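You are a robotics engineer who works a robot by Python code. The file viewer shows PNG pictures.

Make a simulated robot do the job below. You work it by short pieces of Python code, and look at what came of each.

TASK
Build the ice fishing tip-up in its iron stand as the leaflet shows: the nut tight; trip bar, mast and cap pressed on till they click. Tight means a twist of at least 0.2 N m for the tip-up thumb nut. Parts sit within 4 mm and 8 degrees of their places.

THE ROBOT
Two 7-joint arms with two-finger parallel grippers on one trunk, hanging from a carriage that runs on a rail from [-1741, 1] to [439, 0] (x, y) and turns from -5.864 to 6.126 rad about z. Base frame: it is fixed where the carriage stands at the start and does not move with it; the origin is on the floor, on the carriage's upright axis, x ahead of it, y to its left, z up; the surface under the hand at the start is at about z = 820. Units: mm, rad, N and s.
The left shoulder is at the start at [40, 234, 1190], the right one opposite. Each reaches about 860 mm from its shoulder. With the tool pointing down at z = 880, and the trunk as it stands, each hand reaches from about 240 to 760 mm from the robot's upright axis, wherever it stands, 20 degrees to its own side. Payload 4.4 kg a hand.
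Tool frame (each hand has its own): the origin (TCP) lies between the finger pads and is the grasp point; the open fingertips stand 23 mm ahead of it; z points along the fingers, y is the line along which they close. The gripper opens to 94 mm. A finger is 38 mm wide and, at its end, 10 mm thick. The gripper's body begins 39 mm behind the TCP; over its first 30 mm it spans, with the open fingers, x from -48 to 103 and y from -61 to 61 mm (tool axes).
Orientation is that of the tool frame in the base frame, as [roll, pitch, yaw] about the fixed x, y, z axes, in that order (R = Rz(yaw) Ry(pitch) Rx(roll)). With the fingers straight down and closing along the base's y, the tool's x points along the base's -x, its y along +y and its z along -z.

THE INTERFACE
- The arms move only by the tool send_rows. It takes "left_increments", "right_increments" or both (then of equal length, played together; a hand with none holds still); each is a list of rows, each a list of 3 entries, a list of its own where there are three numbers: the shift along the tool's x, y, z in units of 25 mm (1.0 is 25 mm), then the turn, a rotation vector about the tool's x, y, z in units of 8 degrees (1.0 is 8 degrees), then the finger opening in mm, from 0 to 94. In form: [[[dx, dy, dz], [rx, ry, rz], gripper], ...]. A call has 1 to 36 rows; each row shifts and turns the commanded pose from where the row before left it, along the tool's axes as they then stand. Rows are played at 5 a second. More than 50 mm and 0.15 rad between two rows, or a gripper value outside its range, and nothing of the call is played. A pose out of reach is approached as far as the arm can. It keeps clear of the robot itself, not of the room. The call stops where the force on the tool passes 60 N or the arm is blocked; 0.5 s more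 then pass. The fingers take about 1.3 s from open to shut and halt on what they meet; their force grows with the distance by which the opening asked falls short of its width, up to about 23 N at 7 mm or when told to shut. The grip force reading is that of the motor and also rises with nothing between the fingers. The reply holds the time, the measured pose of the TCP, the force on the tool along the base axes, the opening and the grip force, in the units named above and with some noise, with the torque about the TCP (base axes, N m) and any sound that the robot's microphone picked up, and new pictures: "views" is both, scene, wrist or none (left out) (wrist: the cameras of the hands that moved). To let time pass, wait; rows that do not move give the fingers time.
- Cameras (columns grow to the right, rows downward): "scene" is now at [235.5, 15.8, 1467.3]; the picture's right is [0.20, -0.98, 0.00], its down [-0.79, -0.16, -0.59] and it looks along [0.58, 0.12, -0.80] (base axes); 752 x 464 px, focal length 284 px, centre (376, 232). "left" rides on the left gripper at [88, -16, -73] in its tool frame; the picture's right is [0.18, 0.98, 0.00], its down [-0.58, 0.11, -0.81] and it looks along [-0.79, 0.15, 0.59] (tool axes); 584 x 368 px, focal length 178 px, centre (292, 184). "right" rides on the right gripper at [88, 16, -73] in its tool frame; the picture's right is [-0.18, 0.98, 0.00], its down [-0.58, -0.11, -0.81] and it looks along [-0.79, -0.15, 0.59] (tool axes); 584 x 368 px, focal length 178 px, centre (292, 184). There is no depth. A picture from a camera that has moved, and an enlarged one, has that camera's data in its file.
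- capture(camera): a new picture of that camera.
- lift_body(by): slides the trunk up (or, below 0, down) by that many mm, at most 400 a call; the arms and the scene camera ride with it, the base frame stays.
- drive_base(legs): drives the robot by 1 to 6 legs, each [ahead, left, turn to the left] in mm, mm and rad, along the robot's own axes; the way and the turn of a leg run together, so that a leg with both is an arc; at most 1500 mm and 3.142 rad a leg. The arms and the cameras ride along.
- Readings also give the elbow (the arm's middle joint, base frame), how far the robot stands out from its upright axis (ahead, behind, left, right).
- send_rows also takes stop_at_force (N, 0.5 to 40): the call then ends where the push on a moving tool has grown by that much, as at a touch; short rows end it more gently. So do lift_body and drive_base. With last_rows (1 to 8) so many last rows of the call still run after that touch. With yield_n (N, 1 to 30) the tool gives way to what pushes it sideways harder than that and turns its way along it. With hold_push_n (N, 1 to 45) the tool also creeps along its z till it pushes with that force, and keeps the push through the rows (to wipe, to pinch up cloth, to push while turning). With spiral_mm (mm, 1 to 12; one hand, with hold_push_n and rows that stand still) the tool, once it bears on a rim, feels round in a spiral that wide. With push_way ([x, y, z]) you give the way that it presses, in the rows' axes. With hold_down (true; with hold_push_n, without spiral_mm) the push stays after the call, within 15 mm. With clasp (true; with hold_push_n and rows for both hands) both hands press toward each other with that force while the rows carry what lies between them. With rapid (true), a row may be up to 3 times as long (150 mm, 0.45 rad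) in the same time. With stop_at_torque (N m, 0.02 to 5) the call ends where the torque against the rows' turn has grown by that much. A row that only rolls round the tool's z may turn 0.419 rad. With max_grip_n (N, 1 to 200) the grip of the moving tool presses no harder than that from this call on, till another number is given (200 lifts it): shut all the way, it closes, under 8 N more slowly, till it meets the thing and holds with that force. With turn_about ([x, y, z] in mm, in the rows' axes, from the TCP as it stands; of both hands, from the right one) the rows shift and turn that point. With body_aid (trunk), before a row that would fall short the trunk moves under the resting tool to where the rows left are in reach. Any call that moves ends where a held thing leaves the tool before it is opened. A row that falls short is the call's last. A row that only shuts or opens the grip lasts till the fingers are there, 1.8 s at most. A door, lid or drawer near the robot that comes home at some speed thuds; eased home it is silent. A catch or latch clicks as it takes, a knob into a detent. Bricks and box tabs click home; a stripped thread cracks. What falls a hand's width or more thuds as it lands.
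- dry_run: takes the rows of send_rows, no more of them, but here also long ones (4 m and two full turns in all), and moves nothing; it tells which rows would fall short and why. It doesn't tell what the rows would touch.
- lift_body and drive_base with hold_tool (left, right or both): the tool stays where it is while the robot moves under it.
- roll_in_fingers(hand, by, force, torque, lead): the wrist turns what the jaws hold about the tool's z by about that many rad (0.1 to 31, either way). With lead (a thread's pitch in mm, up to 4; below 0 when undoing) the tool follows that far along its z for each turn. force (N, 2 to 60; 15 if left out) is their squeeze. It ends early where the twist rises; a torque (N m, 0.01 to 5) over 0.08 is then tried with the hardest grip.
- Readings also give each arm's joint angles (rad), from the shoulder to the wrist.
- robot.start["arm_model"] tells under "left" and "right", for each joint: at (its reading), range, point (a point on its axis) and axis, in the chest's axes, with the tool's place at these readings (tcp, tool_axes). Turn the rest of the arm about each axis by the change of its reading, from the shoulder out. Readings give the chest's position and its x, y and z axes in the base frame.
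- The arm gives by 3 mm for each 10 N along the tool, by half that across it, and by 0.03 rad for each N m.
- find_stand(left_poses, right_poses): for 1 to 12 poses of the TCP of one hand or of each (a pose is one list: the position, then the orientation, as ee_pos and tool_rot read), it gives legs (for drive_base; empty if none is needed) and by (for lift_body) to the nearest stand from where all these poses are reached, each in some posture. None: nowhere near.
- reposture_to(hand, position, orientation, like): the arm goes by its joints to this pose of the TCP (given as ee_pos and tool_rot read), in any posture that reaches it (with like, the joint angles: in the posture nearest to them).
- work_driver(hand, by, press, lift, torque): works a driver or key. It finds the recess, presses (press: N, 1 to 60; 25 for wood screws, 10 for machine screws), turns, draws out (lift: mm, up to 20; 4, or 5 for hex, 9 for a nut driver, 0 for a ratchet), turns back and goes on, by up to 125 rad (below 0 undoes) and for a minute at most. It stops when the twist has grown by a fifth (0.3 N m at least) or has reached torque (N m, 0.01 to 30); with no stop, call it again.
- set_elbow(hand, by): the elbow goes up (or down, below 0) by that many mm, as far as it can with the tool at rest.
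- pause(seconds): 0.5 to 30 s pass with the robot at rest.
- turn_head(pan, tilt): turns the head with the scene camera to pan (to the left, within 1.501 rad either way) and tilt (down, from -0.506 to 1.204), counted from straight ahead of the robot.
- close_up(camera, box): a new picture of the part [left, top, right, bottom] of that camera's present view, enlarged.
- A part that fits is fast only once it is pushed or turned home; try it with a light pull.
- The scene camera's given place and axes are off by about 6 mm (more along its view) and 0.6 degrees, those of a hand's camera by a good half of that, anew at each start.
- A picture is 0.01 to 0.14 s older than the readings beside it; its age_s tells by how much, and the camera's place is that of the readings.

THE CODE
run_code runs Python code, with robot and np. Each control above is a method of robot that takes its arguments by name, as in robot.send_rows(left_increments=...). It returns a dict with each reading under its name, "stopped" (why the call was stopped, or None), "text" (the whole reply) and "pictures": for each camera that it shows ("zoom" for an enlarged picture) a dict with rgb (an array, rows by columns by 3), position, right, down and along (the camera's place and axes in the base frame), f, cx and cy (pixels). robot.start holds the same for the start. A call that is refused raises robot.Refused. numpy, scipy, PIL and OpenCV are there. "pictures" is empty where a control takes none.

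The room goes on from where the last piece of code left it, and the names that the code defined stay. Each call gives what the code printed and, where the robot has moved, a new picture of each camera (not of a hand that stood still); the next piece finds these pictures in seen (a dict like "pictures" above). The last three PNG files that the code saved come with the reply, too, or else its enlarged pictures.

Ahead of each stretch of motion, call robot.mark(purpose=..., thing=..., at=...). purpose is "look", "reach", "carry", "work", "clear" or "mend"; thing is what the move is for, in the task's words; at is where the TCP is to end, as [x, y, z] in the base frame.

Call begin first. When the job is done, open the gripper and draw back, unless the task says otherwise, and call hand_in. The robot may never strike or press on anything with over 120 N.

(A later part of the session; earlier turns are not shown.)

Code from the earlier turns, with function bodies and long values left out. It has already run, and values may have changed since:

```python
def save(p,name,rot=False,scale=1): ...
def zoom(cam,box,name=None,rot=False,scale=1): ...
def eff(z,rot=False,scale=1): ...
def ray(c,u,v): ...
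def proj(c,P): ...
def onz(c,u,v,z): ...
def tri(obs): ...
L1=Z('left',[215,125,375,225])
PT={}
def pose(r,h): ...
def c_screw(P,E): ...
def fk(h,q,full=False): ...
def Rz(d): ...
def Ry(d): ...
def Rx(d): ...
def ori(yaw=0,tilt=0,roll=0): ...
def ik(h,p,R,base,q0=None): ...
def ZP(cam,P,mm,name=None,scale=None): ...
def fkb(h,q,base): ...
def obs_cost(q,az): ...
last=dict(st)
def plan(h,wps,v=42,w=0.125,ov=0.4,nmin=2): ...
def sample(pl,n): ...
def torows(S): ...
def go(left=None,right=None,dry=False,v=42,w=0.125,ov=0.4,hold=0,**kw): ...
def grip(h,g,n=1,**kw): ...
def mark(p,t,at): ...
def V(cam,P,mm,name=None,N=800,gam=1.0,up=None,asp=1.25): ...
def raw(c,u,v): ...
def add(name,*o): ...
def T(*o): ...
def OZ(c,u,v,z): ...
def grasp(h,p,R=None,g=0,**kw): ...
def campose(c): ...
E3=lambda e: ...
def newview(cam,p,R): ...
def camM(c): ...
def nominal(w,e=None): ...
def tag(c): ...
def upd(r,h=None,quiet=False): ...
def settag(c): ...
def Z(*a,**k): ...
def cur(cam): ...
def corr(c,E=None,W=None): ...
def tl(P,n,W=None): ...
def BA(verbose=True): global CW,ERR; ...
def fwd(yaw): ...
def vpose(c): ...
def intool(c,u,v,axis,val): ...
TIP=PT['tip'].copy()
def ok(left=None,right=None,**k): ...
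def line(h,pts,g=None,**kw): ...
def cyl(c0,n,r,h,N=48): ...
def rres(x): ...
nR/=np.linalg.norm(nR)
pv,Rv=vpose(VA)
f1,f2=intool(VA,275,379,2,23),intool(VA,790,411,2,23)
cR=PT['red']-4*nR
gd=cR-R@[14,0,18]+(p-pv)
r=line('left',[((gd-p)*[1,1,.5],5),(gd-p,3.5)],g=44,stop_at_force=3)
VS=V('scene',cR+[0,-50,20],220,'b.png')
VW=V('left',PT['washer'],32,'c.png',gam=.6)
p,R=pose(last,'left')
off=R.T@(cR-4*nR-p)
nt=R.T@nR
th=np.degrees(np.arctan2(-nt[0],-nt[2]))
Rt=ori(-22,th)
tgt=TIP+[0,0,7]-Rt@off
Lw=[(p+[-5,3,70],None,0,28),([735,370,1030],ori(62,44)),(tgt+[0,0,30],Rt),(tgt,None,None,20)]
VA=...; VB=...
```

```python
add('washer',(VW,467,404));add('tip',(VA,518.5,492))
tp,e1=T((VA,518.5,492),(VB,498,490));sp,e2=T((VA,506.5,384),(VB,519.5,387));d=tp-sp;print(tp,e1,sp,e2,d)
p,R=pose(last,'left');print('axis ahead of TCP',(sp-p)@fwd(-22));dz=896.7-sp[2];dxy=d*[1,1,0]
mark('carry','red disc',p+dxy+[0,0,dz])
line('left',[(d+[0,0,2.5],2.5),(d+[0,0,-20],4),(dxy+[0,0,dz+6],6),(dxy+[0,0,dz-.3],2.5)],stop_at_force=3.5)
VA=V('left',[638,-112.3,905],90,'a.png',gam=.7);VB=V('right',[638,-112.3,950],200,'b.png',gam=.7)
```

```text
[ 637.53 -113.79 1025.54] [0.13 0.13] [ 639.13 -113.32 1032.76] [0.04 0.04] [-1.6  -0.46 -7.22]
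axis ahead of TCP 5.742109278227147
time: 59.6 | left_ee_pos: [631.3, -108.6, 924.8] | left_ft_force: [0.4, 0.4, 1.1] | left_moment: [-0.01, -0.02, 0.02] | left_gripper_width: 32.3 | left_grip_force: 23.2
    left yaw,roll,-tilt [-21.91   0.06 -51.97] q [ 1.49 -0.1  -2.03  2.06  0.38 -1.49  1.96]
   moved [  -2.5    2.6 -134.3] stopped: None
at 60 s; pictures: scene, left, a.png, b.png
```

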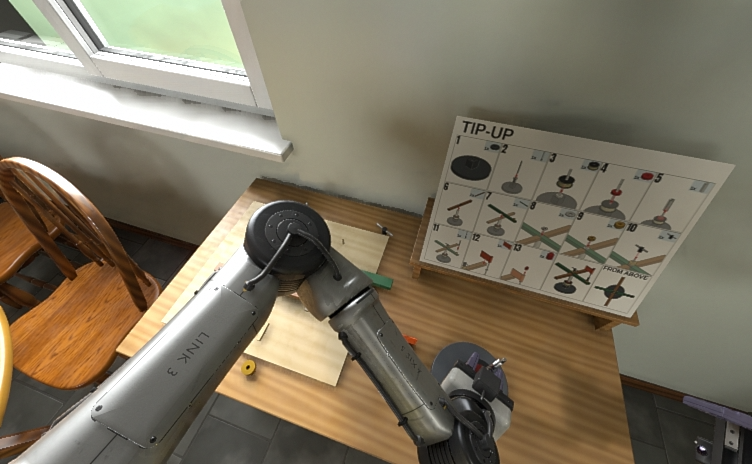

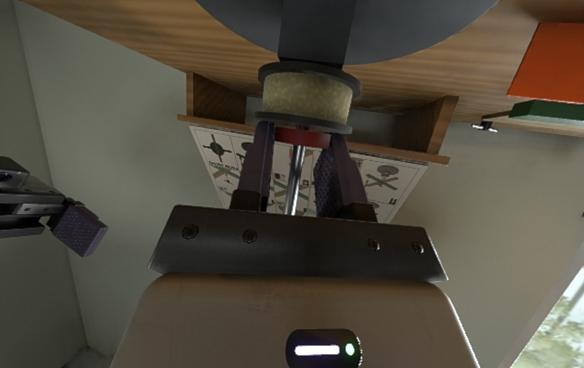

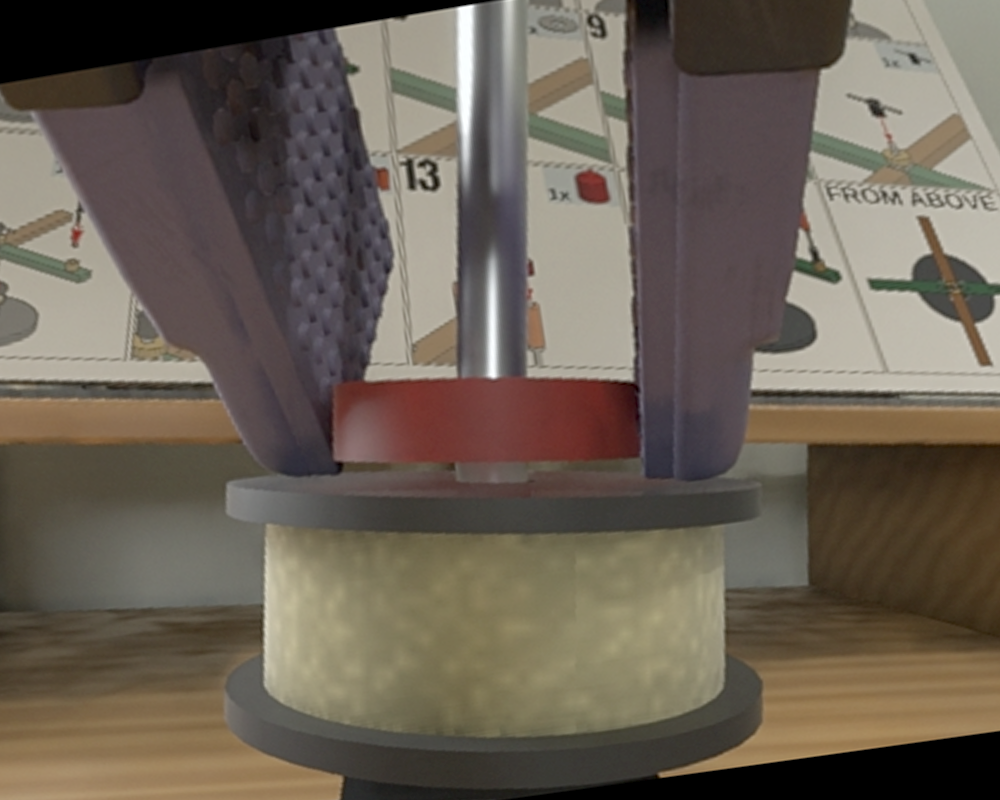

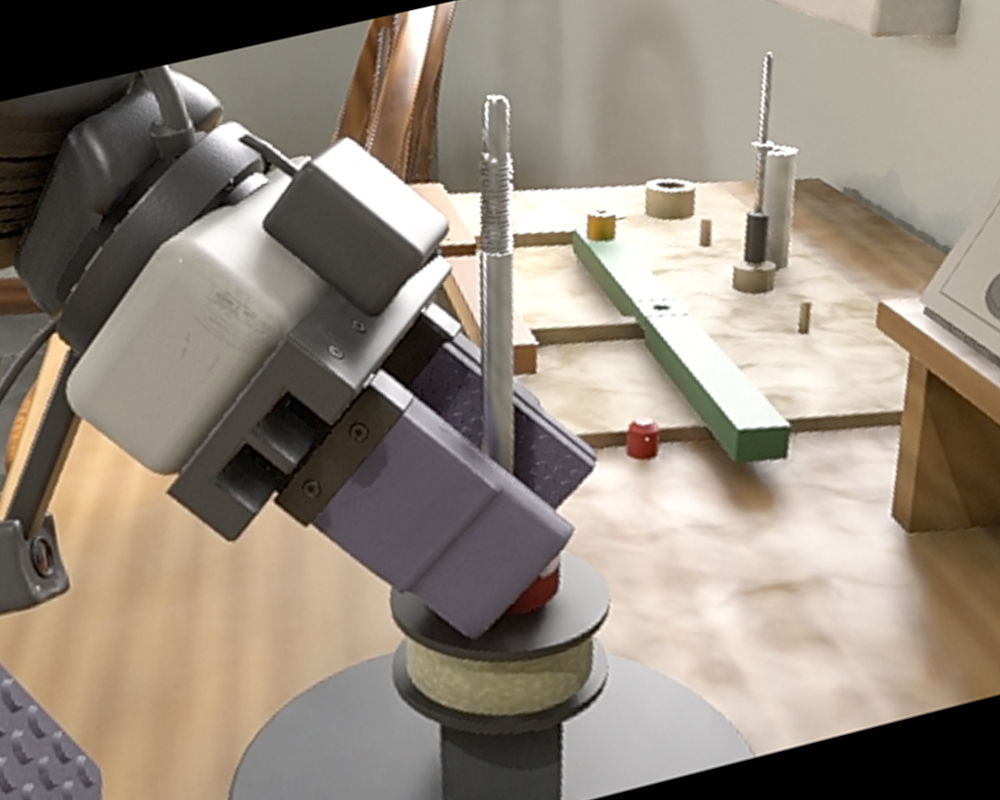

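```python
p,R=pose(last,'left');Rt=ori(40);gt=PT['tube']+[0,0,11.5]
Lw=[(p-52*fwd(-22)+[0,0,35],None,56,25),([700,170,1040],ori(10,22),38),(gt+[0,0,115],Rt),(gt+[0,0,22],None,None,25)]
for a in sample(plan('left',Lw,ov=.33),24): print(a[0],'shaft',a[1].T@([638,-112.3,min(a[0][2],1026)]-a[0]),'mast top',a[1].T@(PT['mast_t']-a[0]))
print(ok(Lw,ov=.33))
```

```text
[ 631.3 -108.6  924.8] shaft [-4.68 -0.93  5.98] mast top [-66.24 491.6   24.45]
[ 625.38 -106.21  929.09] shaft [-8.61 -0.94 11.01] mast top [-66.79 491.59  32.12]
[ 611.68 -100.67  939.04] shaft [-17.72  -0.97  22.65] mast top [-68.06 491.55  49.89]
[596.25 -94.44 950.25] shaft [-27.97  -0.99  35.76] mast top [-69.49 491.52  69.9 ]
[587.76 -84.17 960.09] shaft [-35.62  -8.05  44.52] mast top [-74.81 483.77  88.03]
[593.48 -66.08 966.93] shaft [-37.02 -29.09  43.61] mast top [-87.37 460.3  101.01]
[605.25 -39.99 975.01] shaft [-34.47 -60.53  38.06] mast top [-104.36  423.99  114.37]
[619.82  -7.71 985.  ] shaft [-26.95 -98.52  28.95] mast top [-122.37  377.95  127.39]
[635.98  28.12 996.09] shaft [ -12.8  -138.86   16.54] mast top [-138.09  325.98  137.63]
[ 652.54   64.82 1007.45] shaft [   8.06 -177.52    2.08] mast top [-149.22  272.41  144.05]
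[ 668.31   99.77 1018.26] shaft [  33.82 -211.17  -12.54] mast top [-154.92  221.74  146.83]
[ 684.64  132.87 1027.53] shaft [  65.82 -239.4   -25.26] mast top [-155.34  174.56  145.24]
[ 707.42  168.6  1033.93] shaft [ 114.31 -263.81  -33.45] mast top [-148.06  126.    135.54]
[ 733.72  202.57 1036.75] shaft [ 169.93 -279.12  -40.41] mast top [-132.31   84.13  120.98]
[ 760.45  230.81 1035.69] shaft [ 224.73 -283.37  -44.88] mast top [-111.15   54.34  105.08]
[ 789.17  259.71 1033.65] shaft [ 284.48 -279.84  -45.42] mast top [-83.79  29.06  89.92]
[ 818.61  289.31 1031.55] shaft [ 346.73 -268.47  -40.56] mast top [-51.48   8.71  77.6 ]
[ 846.35  317.22 1029.58] shaft [ 405.21 -250.54  -30.71] mast top [-17.95  -5.02  69.34]
[ 870.    341.02 1027.89] shaft [ 454.09 -229.77  -18.14] mast top [ 12.32 -12.39  65.11]
[ 887.17  358.29 1023.88] shaft [ 488.58 -211.6    -7.25] mast top [ 34.86 -15.21  60.98]
[ 895.46  366.62 1007.96] shaft [ 504.86 -201.92   -0.35] mast top [ 45.91 -15.79  45.53]
[895.86 367.03 984.81] shaft [ 505.64 -201.44   -0.  ] mast top [ 46.46 -15.8   22.42]
[895.86 367.03 960.34] shaft [ 505.64 -201.44   -0.  ] mast top [ 46.46 -15.8   -2.05]
[895.86 367.03 940.95] shaft [ 505.64 -201.44   -0.  ] mast top [ 46.46 -15.8  -21.45]
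[895.86 367.03 933.05] shaft [ 505.64 -201.44   -0.  ] mast top [ 46.46 -15.8  -29.34]
True
at 60 s; pictures: scene
```

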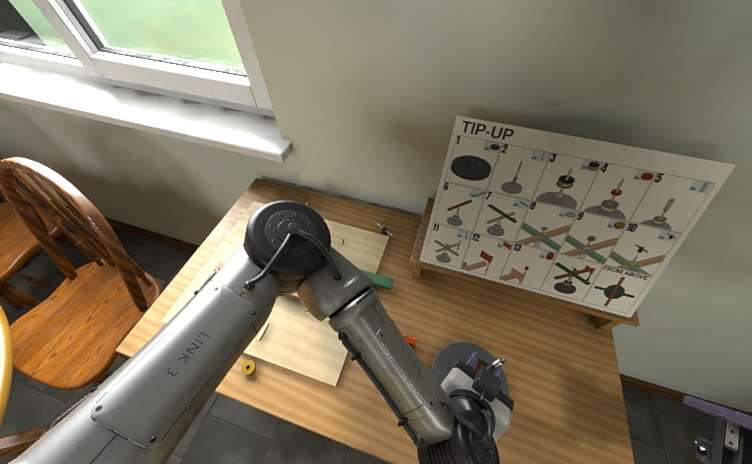

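```python
mark('clear','red disc',Lw[0][0]);grip('left',50)
mark('reach','white tube',gt);go(Lw,ov=.33)
VA=V('left',PT['tube']+[0,0,5],80,'a.png',gam=.8);VB=V('right',TIP+[0,0,-15],60,'b.png',gam=.8);VS=V('scene',TIP,50,'c.png')
```

```text
time: 60.4 | left_ee_pos: [628.9, -109.7, 924.1] | left_ft_force: [1.2, 0.3, 2.7] | left_mean force: [0.29, 0.04, 2.9] | left_moment: [0.02, 0.01, 0.01] | left_gripper_width: 50.6 | left_grip_force: 0.1
    left yaw,roll,-tilt [-21.76   0.13 -52.08] q [ 1.49 -0.1  -2.03  2.06  0.38 -1.49  1.96]
time: 65.5 | left_ee_pos: [899.1, 365.8, 928.9] | left_ft_force: [0.0, -0.6, -0.5] | left_moment: [-0.01, 0.03, -0.04] | left_gripper_width: 37.4 | left_grip_force: 0.1
    left yaw,roll,-tilt [39.85 -0.03  0.34] q [ 1.49  0.56 -1.74  1.    1.63 -1.36  1.03]
at 66 s; pictures: scene, left, a.png, b.png, c.png
```

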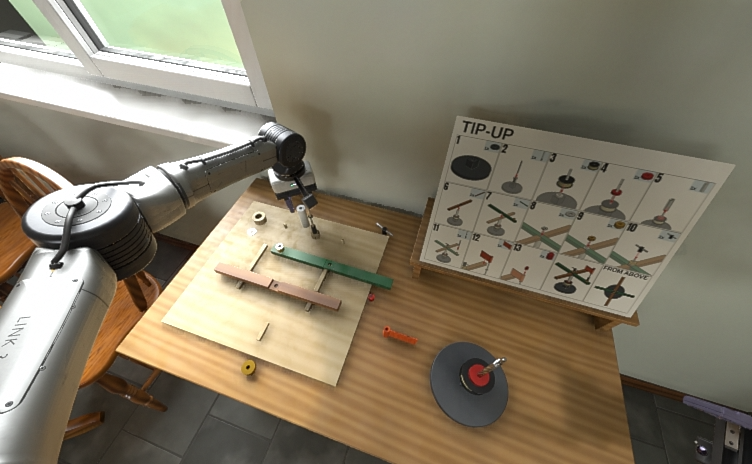

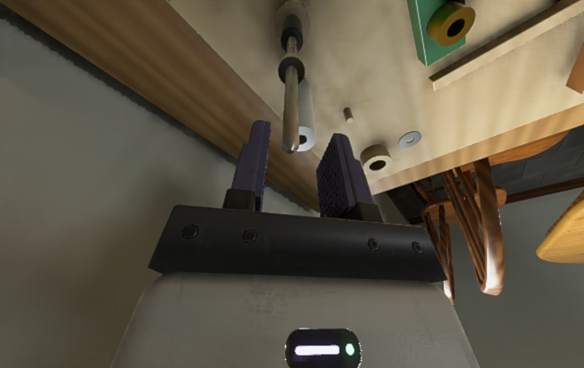

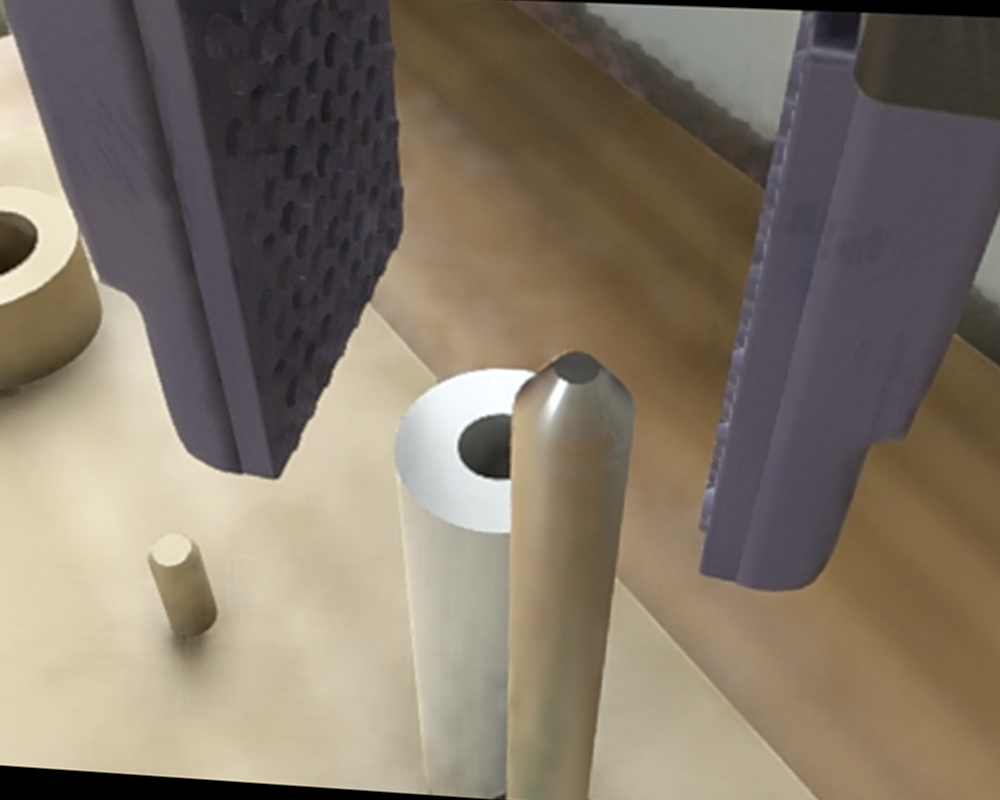

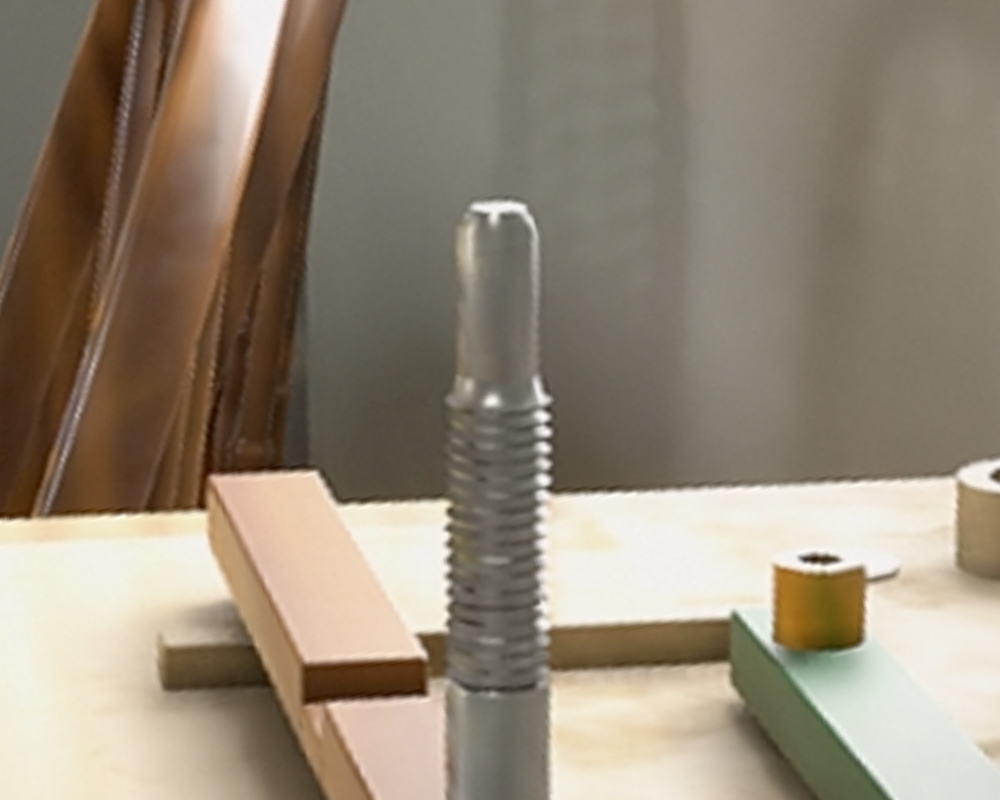

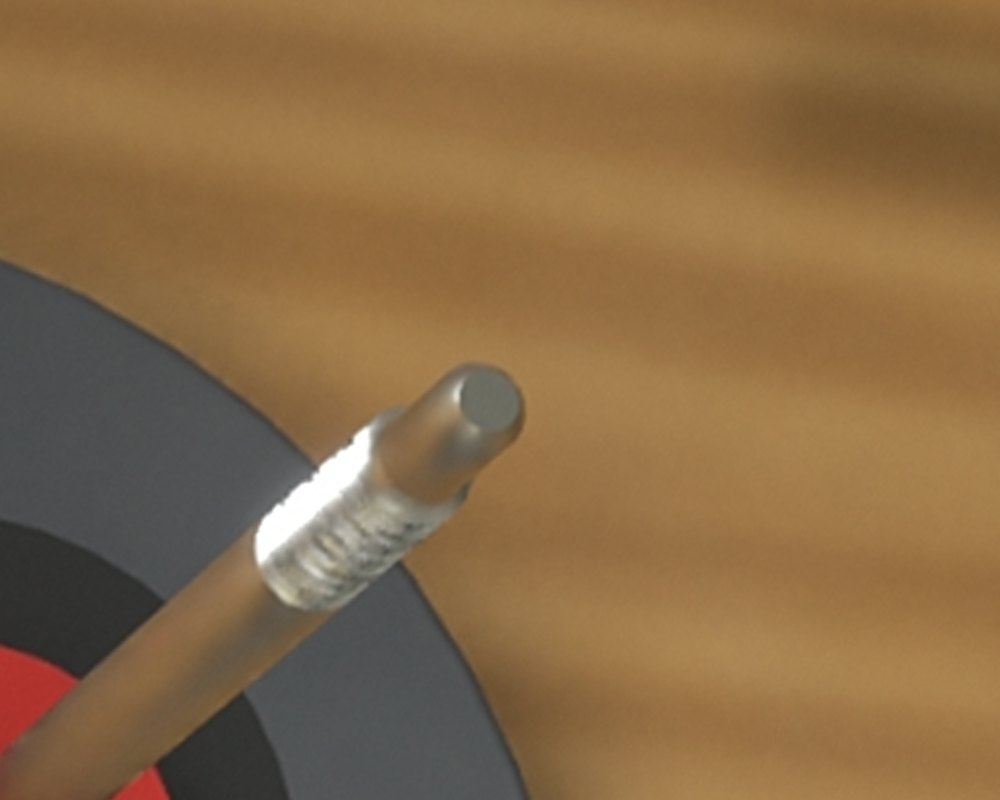

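```python
add('tube',(VA,503,446.5));add('mast_t',(VA,576,367))
CMD={}
_line=line
def line(h,pts,g=None,**kw):
    p,R=pose(last,h);c=CMD.get(h,p);r=_line(h,pts,g,**kw)
    if r['stopped']: CMD.pop(h,None)
    else: CMD[h]=c+np.array(pts[-1][0],float)
    return r
_plan=plan
def plan(h,wps,v=42,w=0.125,ov=0.4,nmin=2):
    e=CMD[h]-pose(last,h)[0] if h in CMD else np.zeros(3)   # first waypoint stays relative, later ones absolute
    return _plan(h,[wps[0]]+[(np.array(x[0],float)-e,*x[1:]) for x in wps[1:]],v,w,ov,nmin)
_go=go
def go(left=None,right=None,**kw):
    r=_go(left,right,**kw)
    if not kw.get('dry'):
        for h,x in (('left',left),('right',right)):
            if x: CMD.pop(h,None);print('   err',pose(last,h)[0]-x[-1][0])
    return r
p,R=pose(last,'left');tb=OZ(VA,503,446.5,PT['tube'][2]);print(tb,intool(VA,576,367,2,-(962.4-p[2])))
d=tb+[0,0,11.5]-p
r=line('left',[(d*[1,1,.4],5),(d,5)],g=32,stop_at_force=3)
VA=V('left',PT['tube']+[0,0,5],80,'a.png',gam=.8)
p,R=pose(last,'left');print(R.T@(tb-p))
```

```text
[895.04 365.32 899.55] [ 50.09 -13.06 -33.5 ]
time: 66.9 | left_ee_pos: [893.5, 366.2, 911.4] | left_ft_force: [-0.3, -0.4, -0.6] | left_moment: [-0.01, -0.01, 0.01] | left_gripper_width: 31.1 | left_grip_force: 0.0
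    left yaw,roll,-tilt [39.85 -0.03  0.34] q [ 1.47  0.57 -1.74  1.01  1.62 -1.34  1.04]
   moved [ -5.6   0.4 -17.5] stopped: None
[-0.69 -1.66 11.84]
at 67 s; pictures: scene, left, a.png
```

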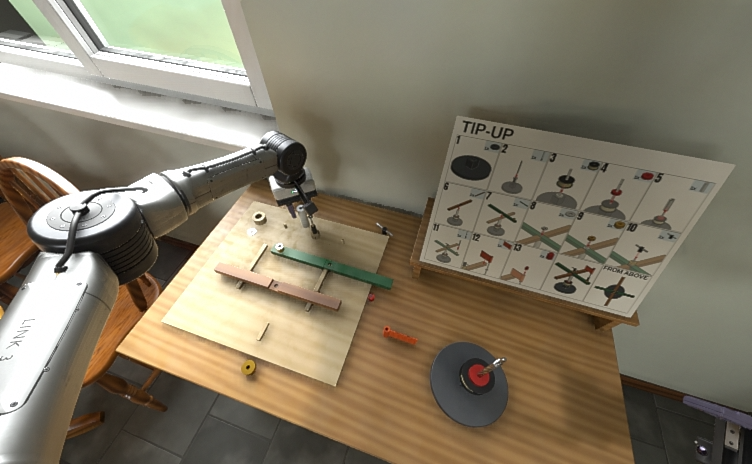

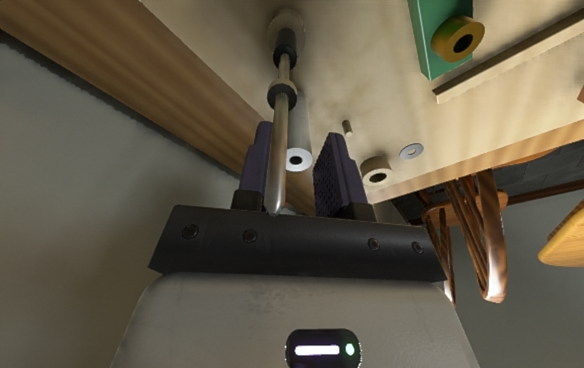

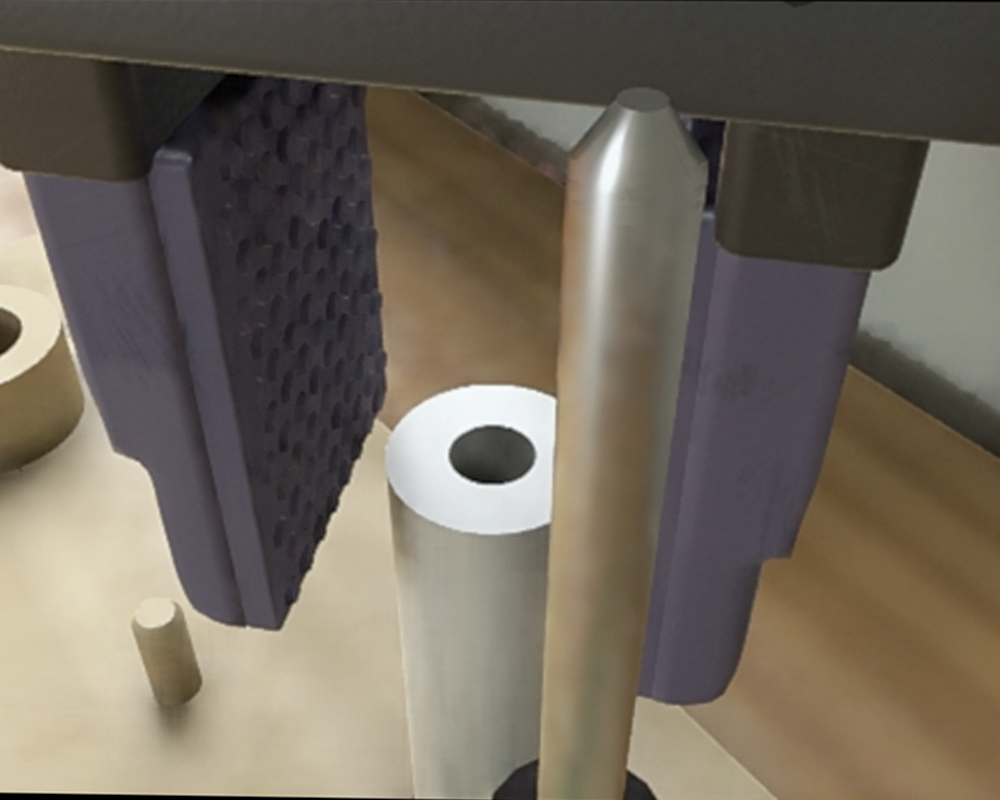

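```python
add('tube',(VA,492,454.5));add('mast_t',(VA,642,98))
tb=OZ(VA,492,454.5,PT['tube'][2]);print(R.T@(tb-p))
grip('left',0,2)
p,R=pose(last,'left');off=R.T@(np.r_[tb[:2],827.3]-p);off[1]=0;print(off)
Rt=ori(-10,-.3);tgt=TIP+[0,0,9]-Rt@off
Lw=[(p+[0,0,165],None,0,36),(tgt+[0,0,25],Rt),(tgt,None,None,20)]
if 17<last['left_gripper_width']<22 and ok(Lw,ov=.22):
    mark('carry','white tube',tgt);go(Lw,ov=.22)
    VA=V('left',TIP+[0,0,30],90,'a.png',gam=.8);VB=V('right',TIP+[0,0,35],110,'b.png',gam=.8);VS=V('scene',TIP+[0,0,15],70,'c.png')
```

```text
[ 0.34 -0.63 11.85]
time: 67.9 | left_ee_pos: [893.6, 366.2, 911.5] | left_ft_force: [-0.5, 0.2, -0.1] | left_mean force: [0.24, 0.27, 0.13] | left_moment: [0.01, -0.01, 0.02] | left_gripper_width: 20.9 | left_grip_force: 23.0
    left yaw,roll,-tilt [39.91  0.03  0.34] q [ 1.47  0.57 -1.74  1.01  1.62 -1.34  1.04]
[-0.01  0.   84.2 ]
time: 73.8 | left_ee_pos: [636.9, -113.4, 1119.1] | left_ft_force: [-0.1, -0.1, 0.5] | left_moment: [0.0, -0.01, -0.01] | left_gripper_width: 20.9 | left_grip_force: 23.0
    left yaw,roll,-tilt [-10.06  -0.09   0.46] q [ 1.84 -0.07 -1.56  1.69  1.84 -1.53  1.49]
   err [-1.43 -0.73  0.16]
at 74 s; pictures: scene, left, a.png, b.png, c.png
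```

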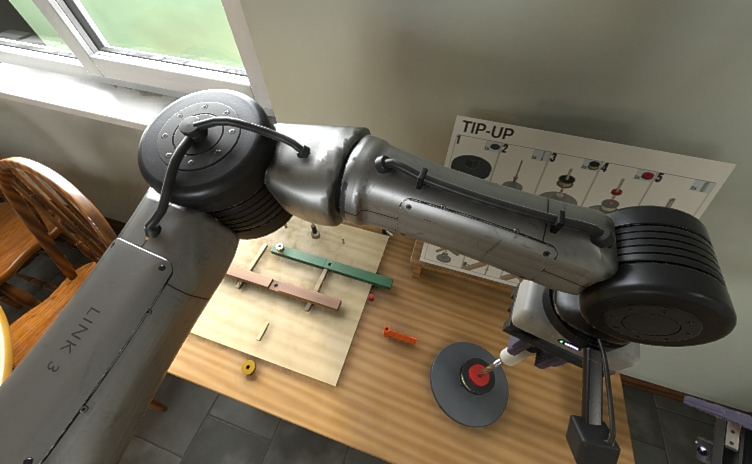

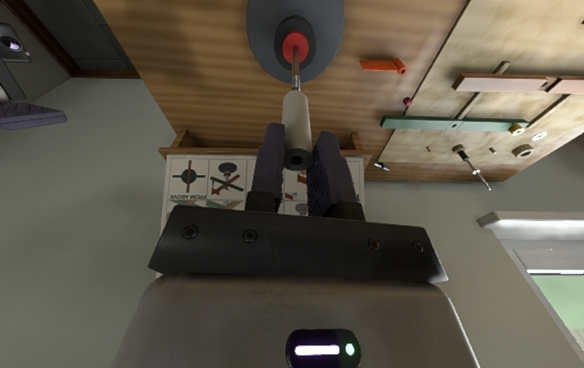

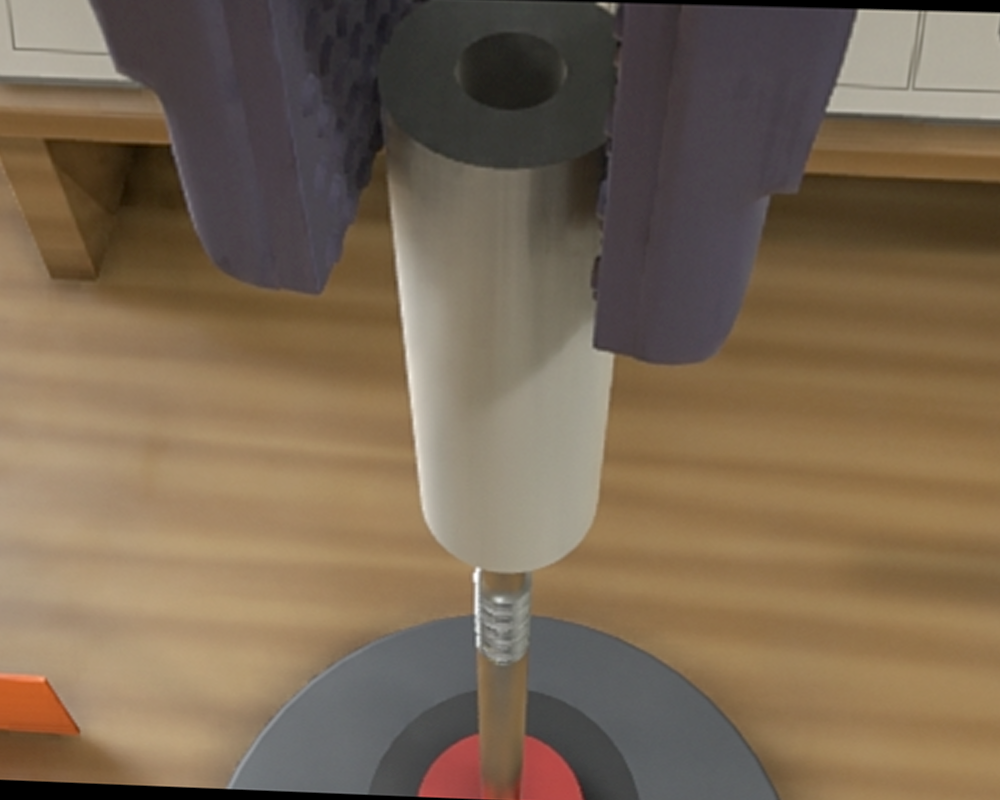

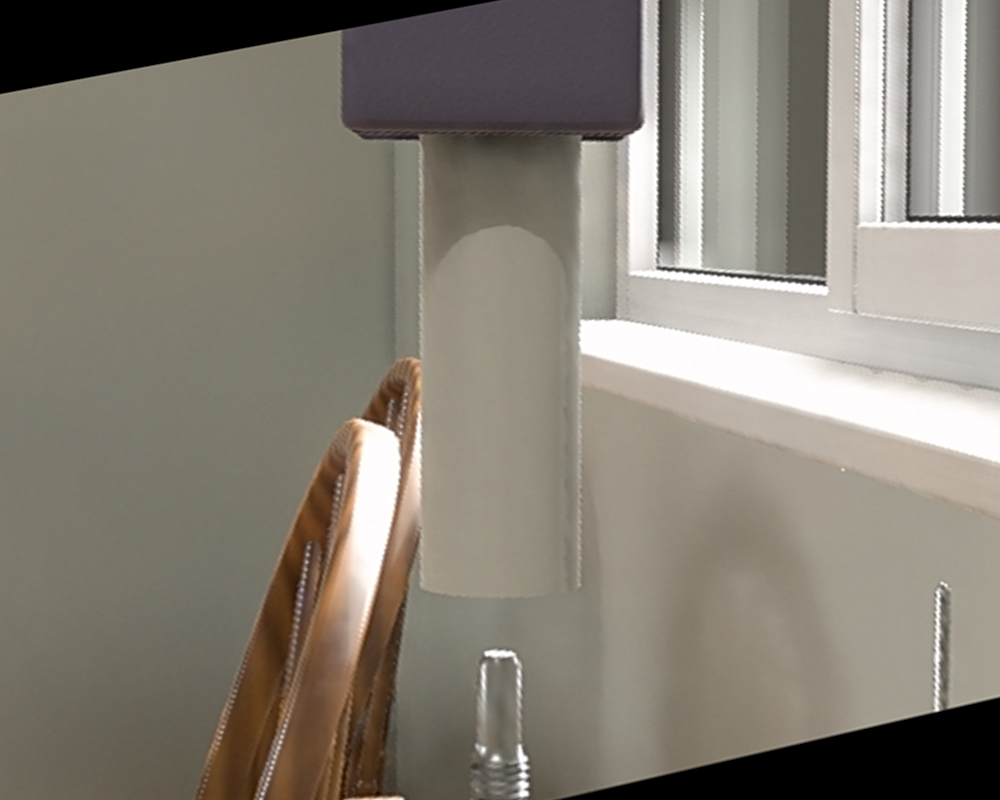

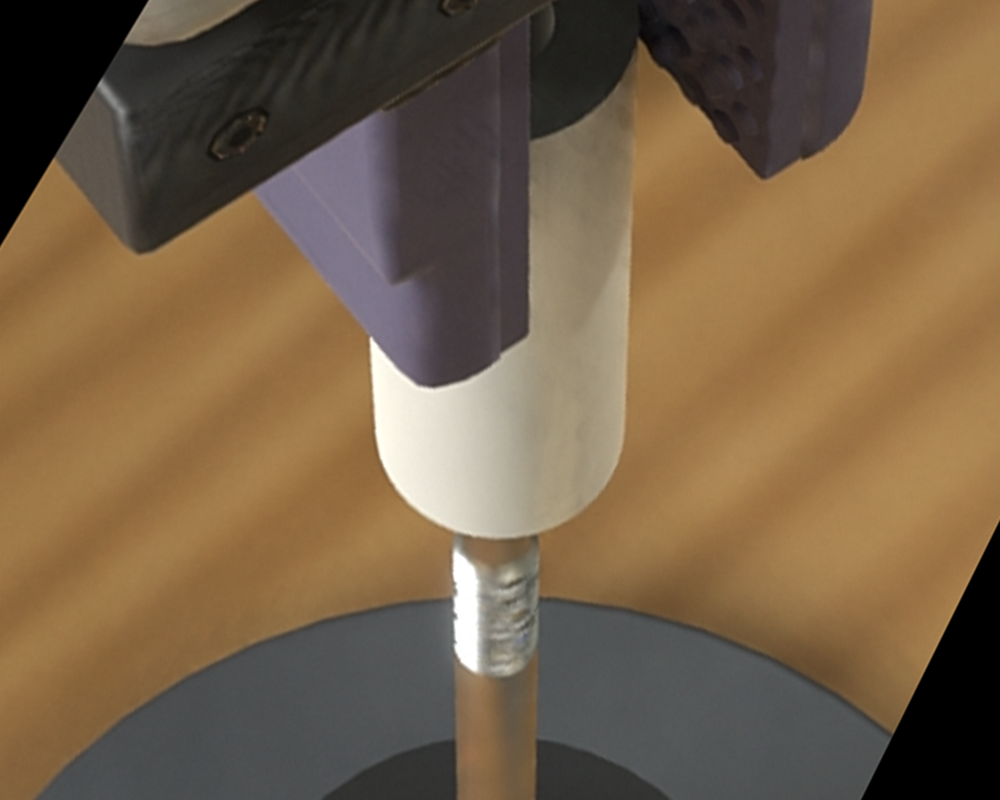

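```python
p,R=pose(last,'left');mark('carry','white tube',p+[0,.8,-130])
line('left',[([-.1,.8,-7],3.5),([-.1,.8,-28],4),([0,.5,-124],6),([0,.5,-130],2.5)],stop_at_force=3.5)
VA=V('left',TIP+[0,0,-50],120,'a.png',gam=.8);VB=V('right',[638,-112.3,915],80,'b.png',gam=.7)
```

```text
time: 80.3 | left_ee_pos: [637.7, -111.8, 990.8] | left_ft_force: [-0.4, -1.2, 0.0] | left_moment: [-0.05, 0.01, 0.0] | left_gripper_width: 20.9 | left_grip_force: 23.4
    left yaw,roll,-tilt [-10.06  -0.03   0.29] q [ 1.66 -0.09 -1.75  1.72  1.63 -1.37  1.52]
   moved [   0.8    1.6 -128.3] stopped: None
at 80 s; pictures: scene, left, a.png, b.png
```

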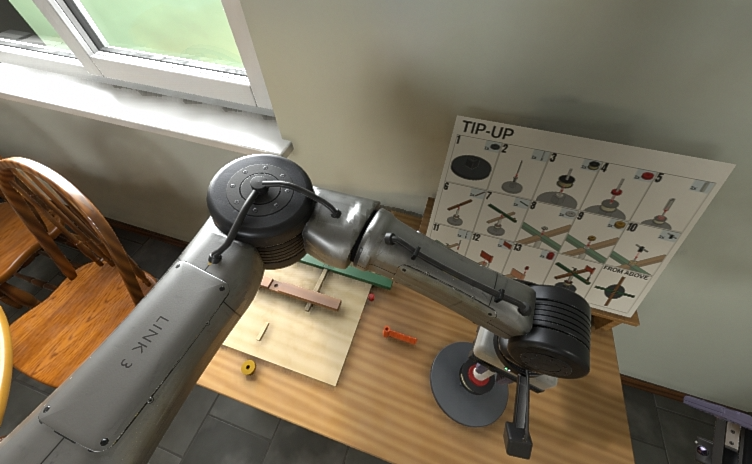

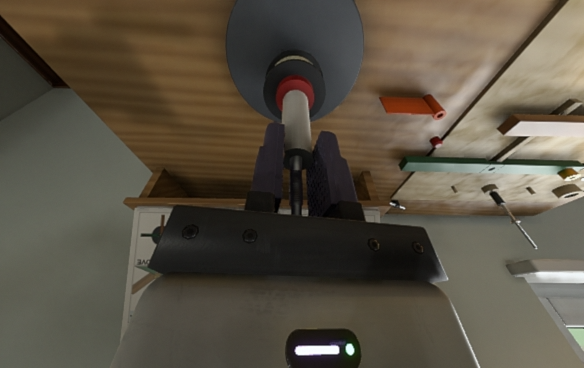

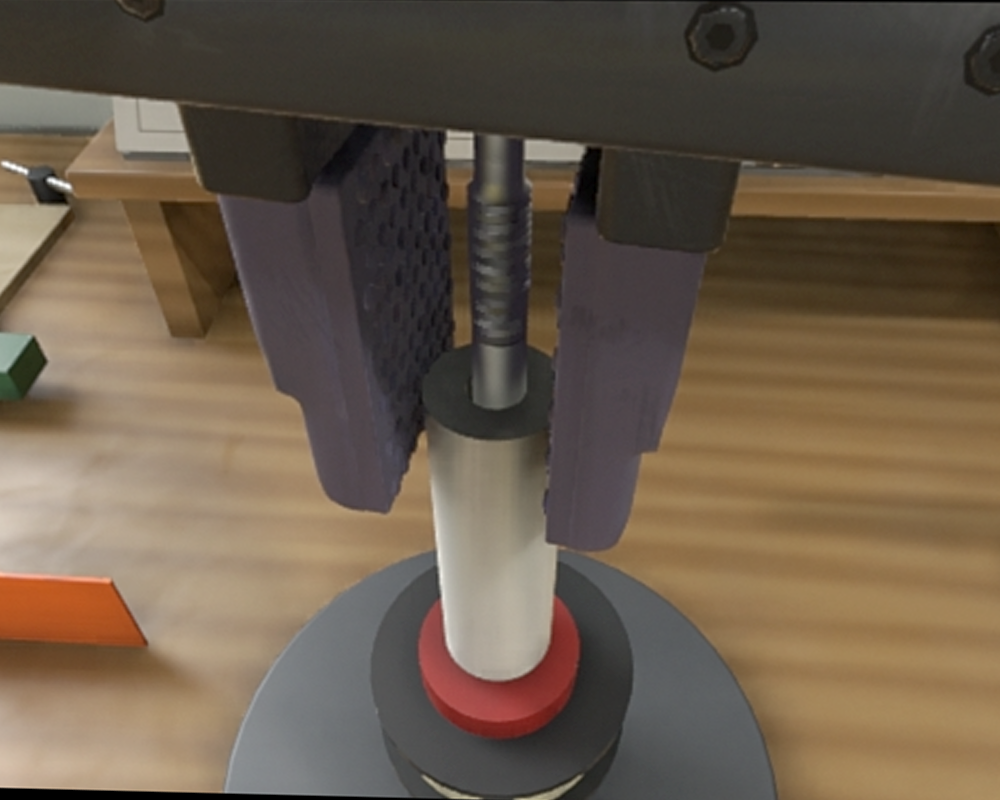

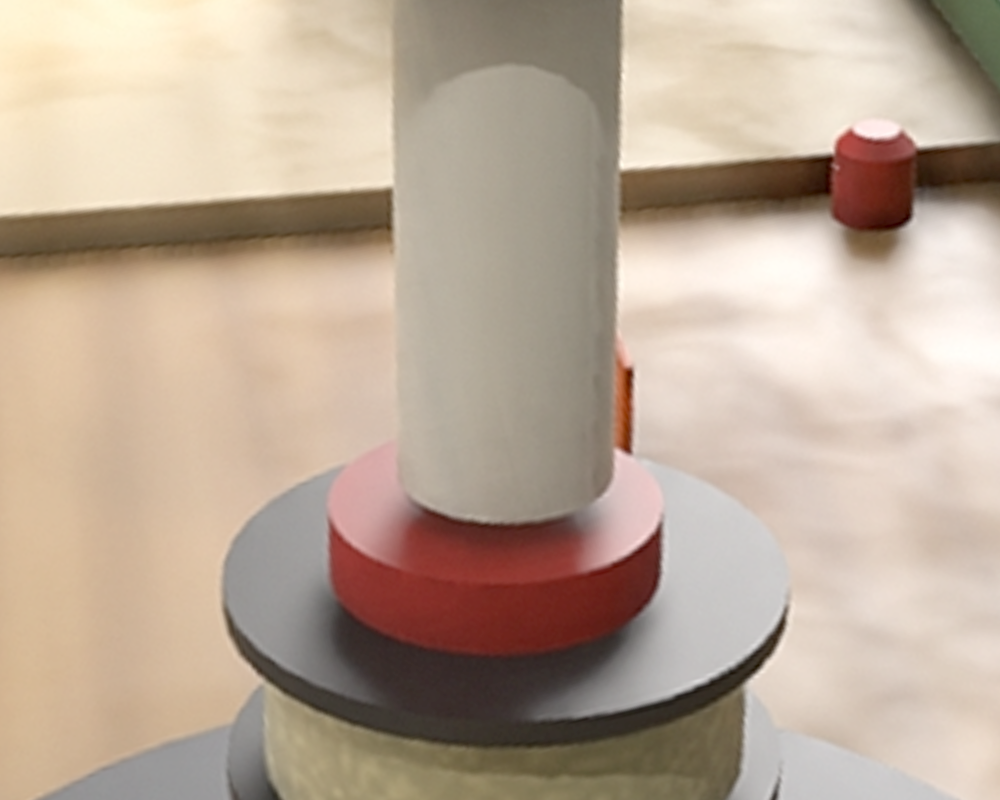

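```python
add('cap',(VB,876.5,129));BA(['bhole','br_nr','br_fr','b_nl','b_fl','br_nfl','ghole','socket','g_nl','g_fr','cap','mast_t','washer','nut','tip'])
db=(PT['b_nl']+PT['b_fl']-PT['br_nr']-PT['br_fr']);yb=np.degrees(np.arctan2(db[1],db[0]));print(yb)
p,R=pose(last,'left');gb=np.r_[PT['bhole'][:2],862];Rb=ori(yb-180)
Lw=[(p+[0,0,88],None,48,30),(gb+[0,0,75],Rb),(gb+[0,0,25],None,None,22)]
if ok(Lw,ov=.27):
    mark('clear','white tube',Lw[0][0]);grip('left',40)
    mark('reach','brown cross arm',gb);go(Lw,ov=.27)
    VA=V('left',PT['bhole'],110,'a.png',gam=.8);VB=V('right',TIP+[0,0,-75],180,'b.png',gam=.8)
```

```text
cost 52.170505237868724 595 297 worst view shift 1.8
scene [2.83 2.38 6.47] [-0.58  0.16 -0.11] sd [1.03 1.03 0.91 0.1  0.09 0.09]
left [3.95 0.77 5.9 ] [ 0.27 -0.11 -0.41] sd [0.2  0.39 0.37 0.06 0.06 0.06]
right [5.16 0.33 8.92] [-0.11  0.35  0.21] sd [0.19 0.43 0.45 0.07 0.05 0.05]
b_fl [711.69 504.78 854.31] sd [0.88 1.58 1.43] [1.0, 0.9]
b_nl [689.37 504.56 853.42] sd [1.28 1.46 1.99] [0.5, 0.9]
bhole [699.8  344.75 846.75] sd [0.75 0.8  1.  ] [0.5, 0.2, 0.5, 0.4]
br_fr [709.91 184.74 855.08] sd [1.49 1.08 2.06] [0.4, 0.8, 0.6, 0.5]
br_nfl [711.28 358.03 853.69] sd [0.88 0.85 1.09] [1.0, 0.5, 0.4]
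br_nr [687.29 184.67 855.26] sd [1.38 1.09 2.04] [1.3, 0.6, 0.2, 0.7]
cap [747.32 126.44 835.89] sd [0.65 0.8  0.82] [0.4, 0.4, 0.5, 0.3]
g_fr [799.64  87.93 845.67] sd [2.44 0.81 2.79] [0.6, 0.6, 0.2]
g_nl [781.38 407.25 845.96] sd [0.8  0.75 1.07] [0.5, 1.1, 0.0, 0.8, 1.2]
ghole [790.48 247.72 846.3 ] sd [0.6  0.62 0.88] [0.6, 0.5, 0.4, 0.2]
mast_t [869.95 324.82 962.41] sd [0.32 0.33 0.46] [2.1, 0.3, 0.4, 1.0, 1.1, 1.6]
nut [527.42 315.58 834.94] sd [0.63 0.56 1.27] [0.9, 0.5, 0.3]
socket [792.28 382.66 862.61] sd [0.52 0.6  0.75] [0.3, 0.2, 1.1, 0.2, 0.8, 1.1]
tip [ 637.84 -113.3  1025.81] sd [0.4  0.37 0.31] [1.2, 1.2, 1.1, 2.0]
washer [827.45 496.15 831.12] sd [0.33 0.43 0.54] [1.1, 0.6, 1.3, 0.5, 0.8, 0.9, 1.5]
89.65482919246847
time: 81.3 | left_ee_pos: [637.7, -111.8, 990.7] | left_ft_force: [-0.3, 0.8, 0.2] | left_mean force: [0.05, -0.14, -0.04] | left_moment: [-0.02, -0.02, 0.0] | left_gripper_width: 40.0 | left_grip_force: 0.0
    left yaw,roll,-tilt [-10.06  -0.03   0.29] q [ 1.66 -0.09 -1.75  1.72  1.63 -1.37  1.52]
time: 86.7 | left_ee_pos: [701.8, 346.6, 889.6] | left_ft_force: [-0.3, -1.3, -0.5] | left_moment: [0.05, -0.02, 0.01] | left_gripper_width: 47.9 | left_grip_force: 0.1
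    left yaw,roll,-tilt [-90.39  -0.03   0.  ] q [ 1.51  0.98 -1.9   1.9   1.41 -1.23 -0.73]
   err [2.   1.85 2.6 ]
at 87 s; pictures: scene, left, a.png, b.png
```

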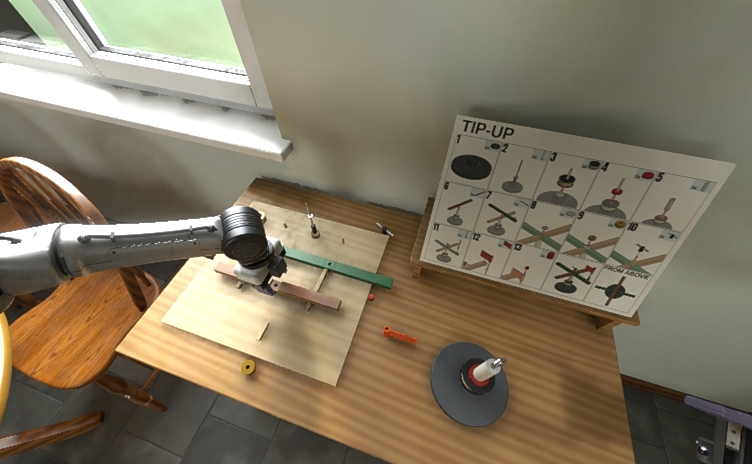

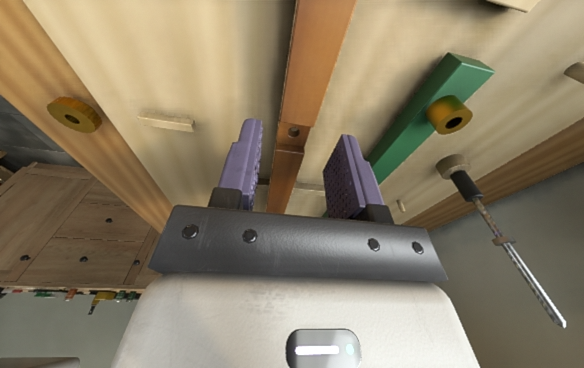

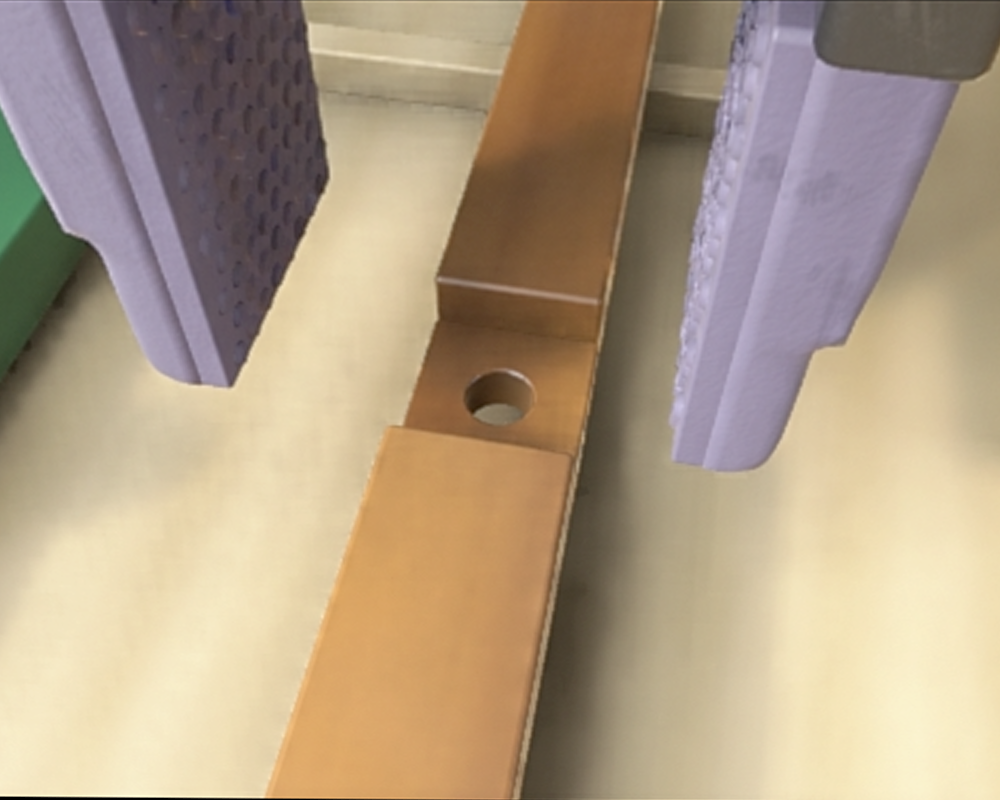

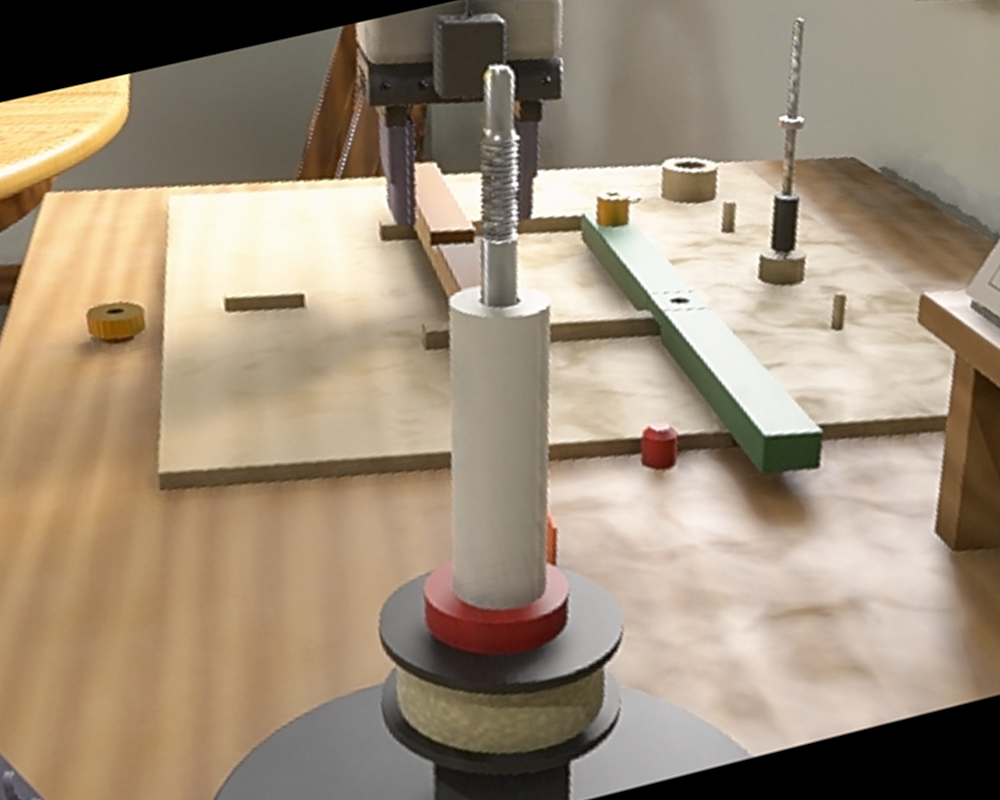

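```python
add('bhole',(VA,501,396.5));add('br_nfl',(VA,388,427));add('nut',(VB,116,311));add('g_fr',(VB,822,433))
VN=V('left',PT['nut'],50,'n.png',gam=.8);VG=V('left',PT['socket']+[0,0,-10],70,'g.png',gam=.8)
print('tube top',OZ(VB,499.5,302,977),'edge dir',OZ(VA,270,797,854.5)-OZ(VA,527,2,854.5))
p,R=pose(last,'left');bh=OZ(VA,501,396.5,846.3);d=np.r_[bh[:2],862]-p
r=line('left',[(d*[1,1,.4],6),(d,6)],g=36,stop_at_force=3)
grip('left',0,2)
p,R=pose(last,'left');VA=V('left',bh,80,'a.png',gam=.8);print(R.T@(bh-p))
```

```text
tube top [ 636.15 -121.45  977.  ] edge dir [  0.16 144.18   0.  ]
time: 88.3 | left_ee_pos: [698.2, 342.9, 861.9] | left_ft_force: [0.1, -0.5, 0.2] | left_moment: [0.0, 0.01, 0.03] | left_gripper_width: 35.9 | left_grip_force: 0.0
    left yaw,roll,-tilt [-90.39  -0.03   0.  ] q [ 1.46  0.96 -1.91  1.87  1.37 -1.19 -0.72]
   moved [ -3.6  -3.7 -27.7] stopped: None
time: 89.5 | left_ee_pos: [698.2, 342.8, 861.7] | left_ft_force: [0.2, -0.9, -0.7] | left_mean force: [-0.03, -0.07, 0.03] | left_moment: [0.03, -0.05, 0.0] | left_gripper_width: 23.7 | left_grip_force: 22.6
    left yaw,roll,-tilt [-90.39  -0.03   0.  ] q [ 1.46  0.96 -1.9   1.87  1.37 -1.19 -0.72]
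[ 0.99  1.65 15.4 ]
at 90 s; pictures: scene, left, n.png, g.png, a.png
```

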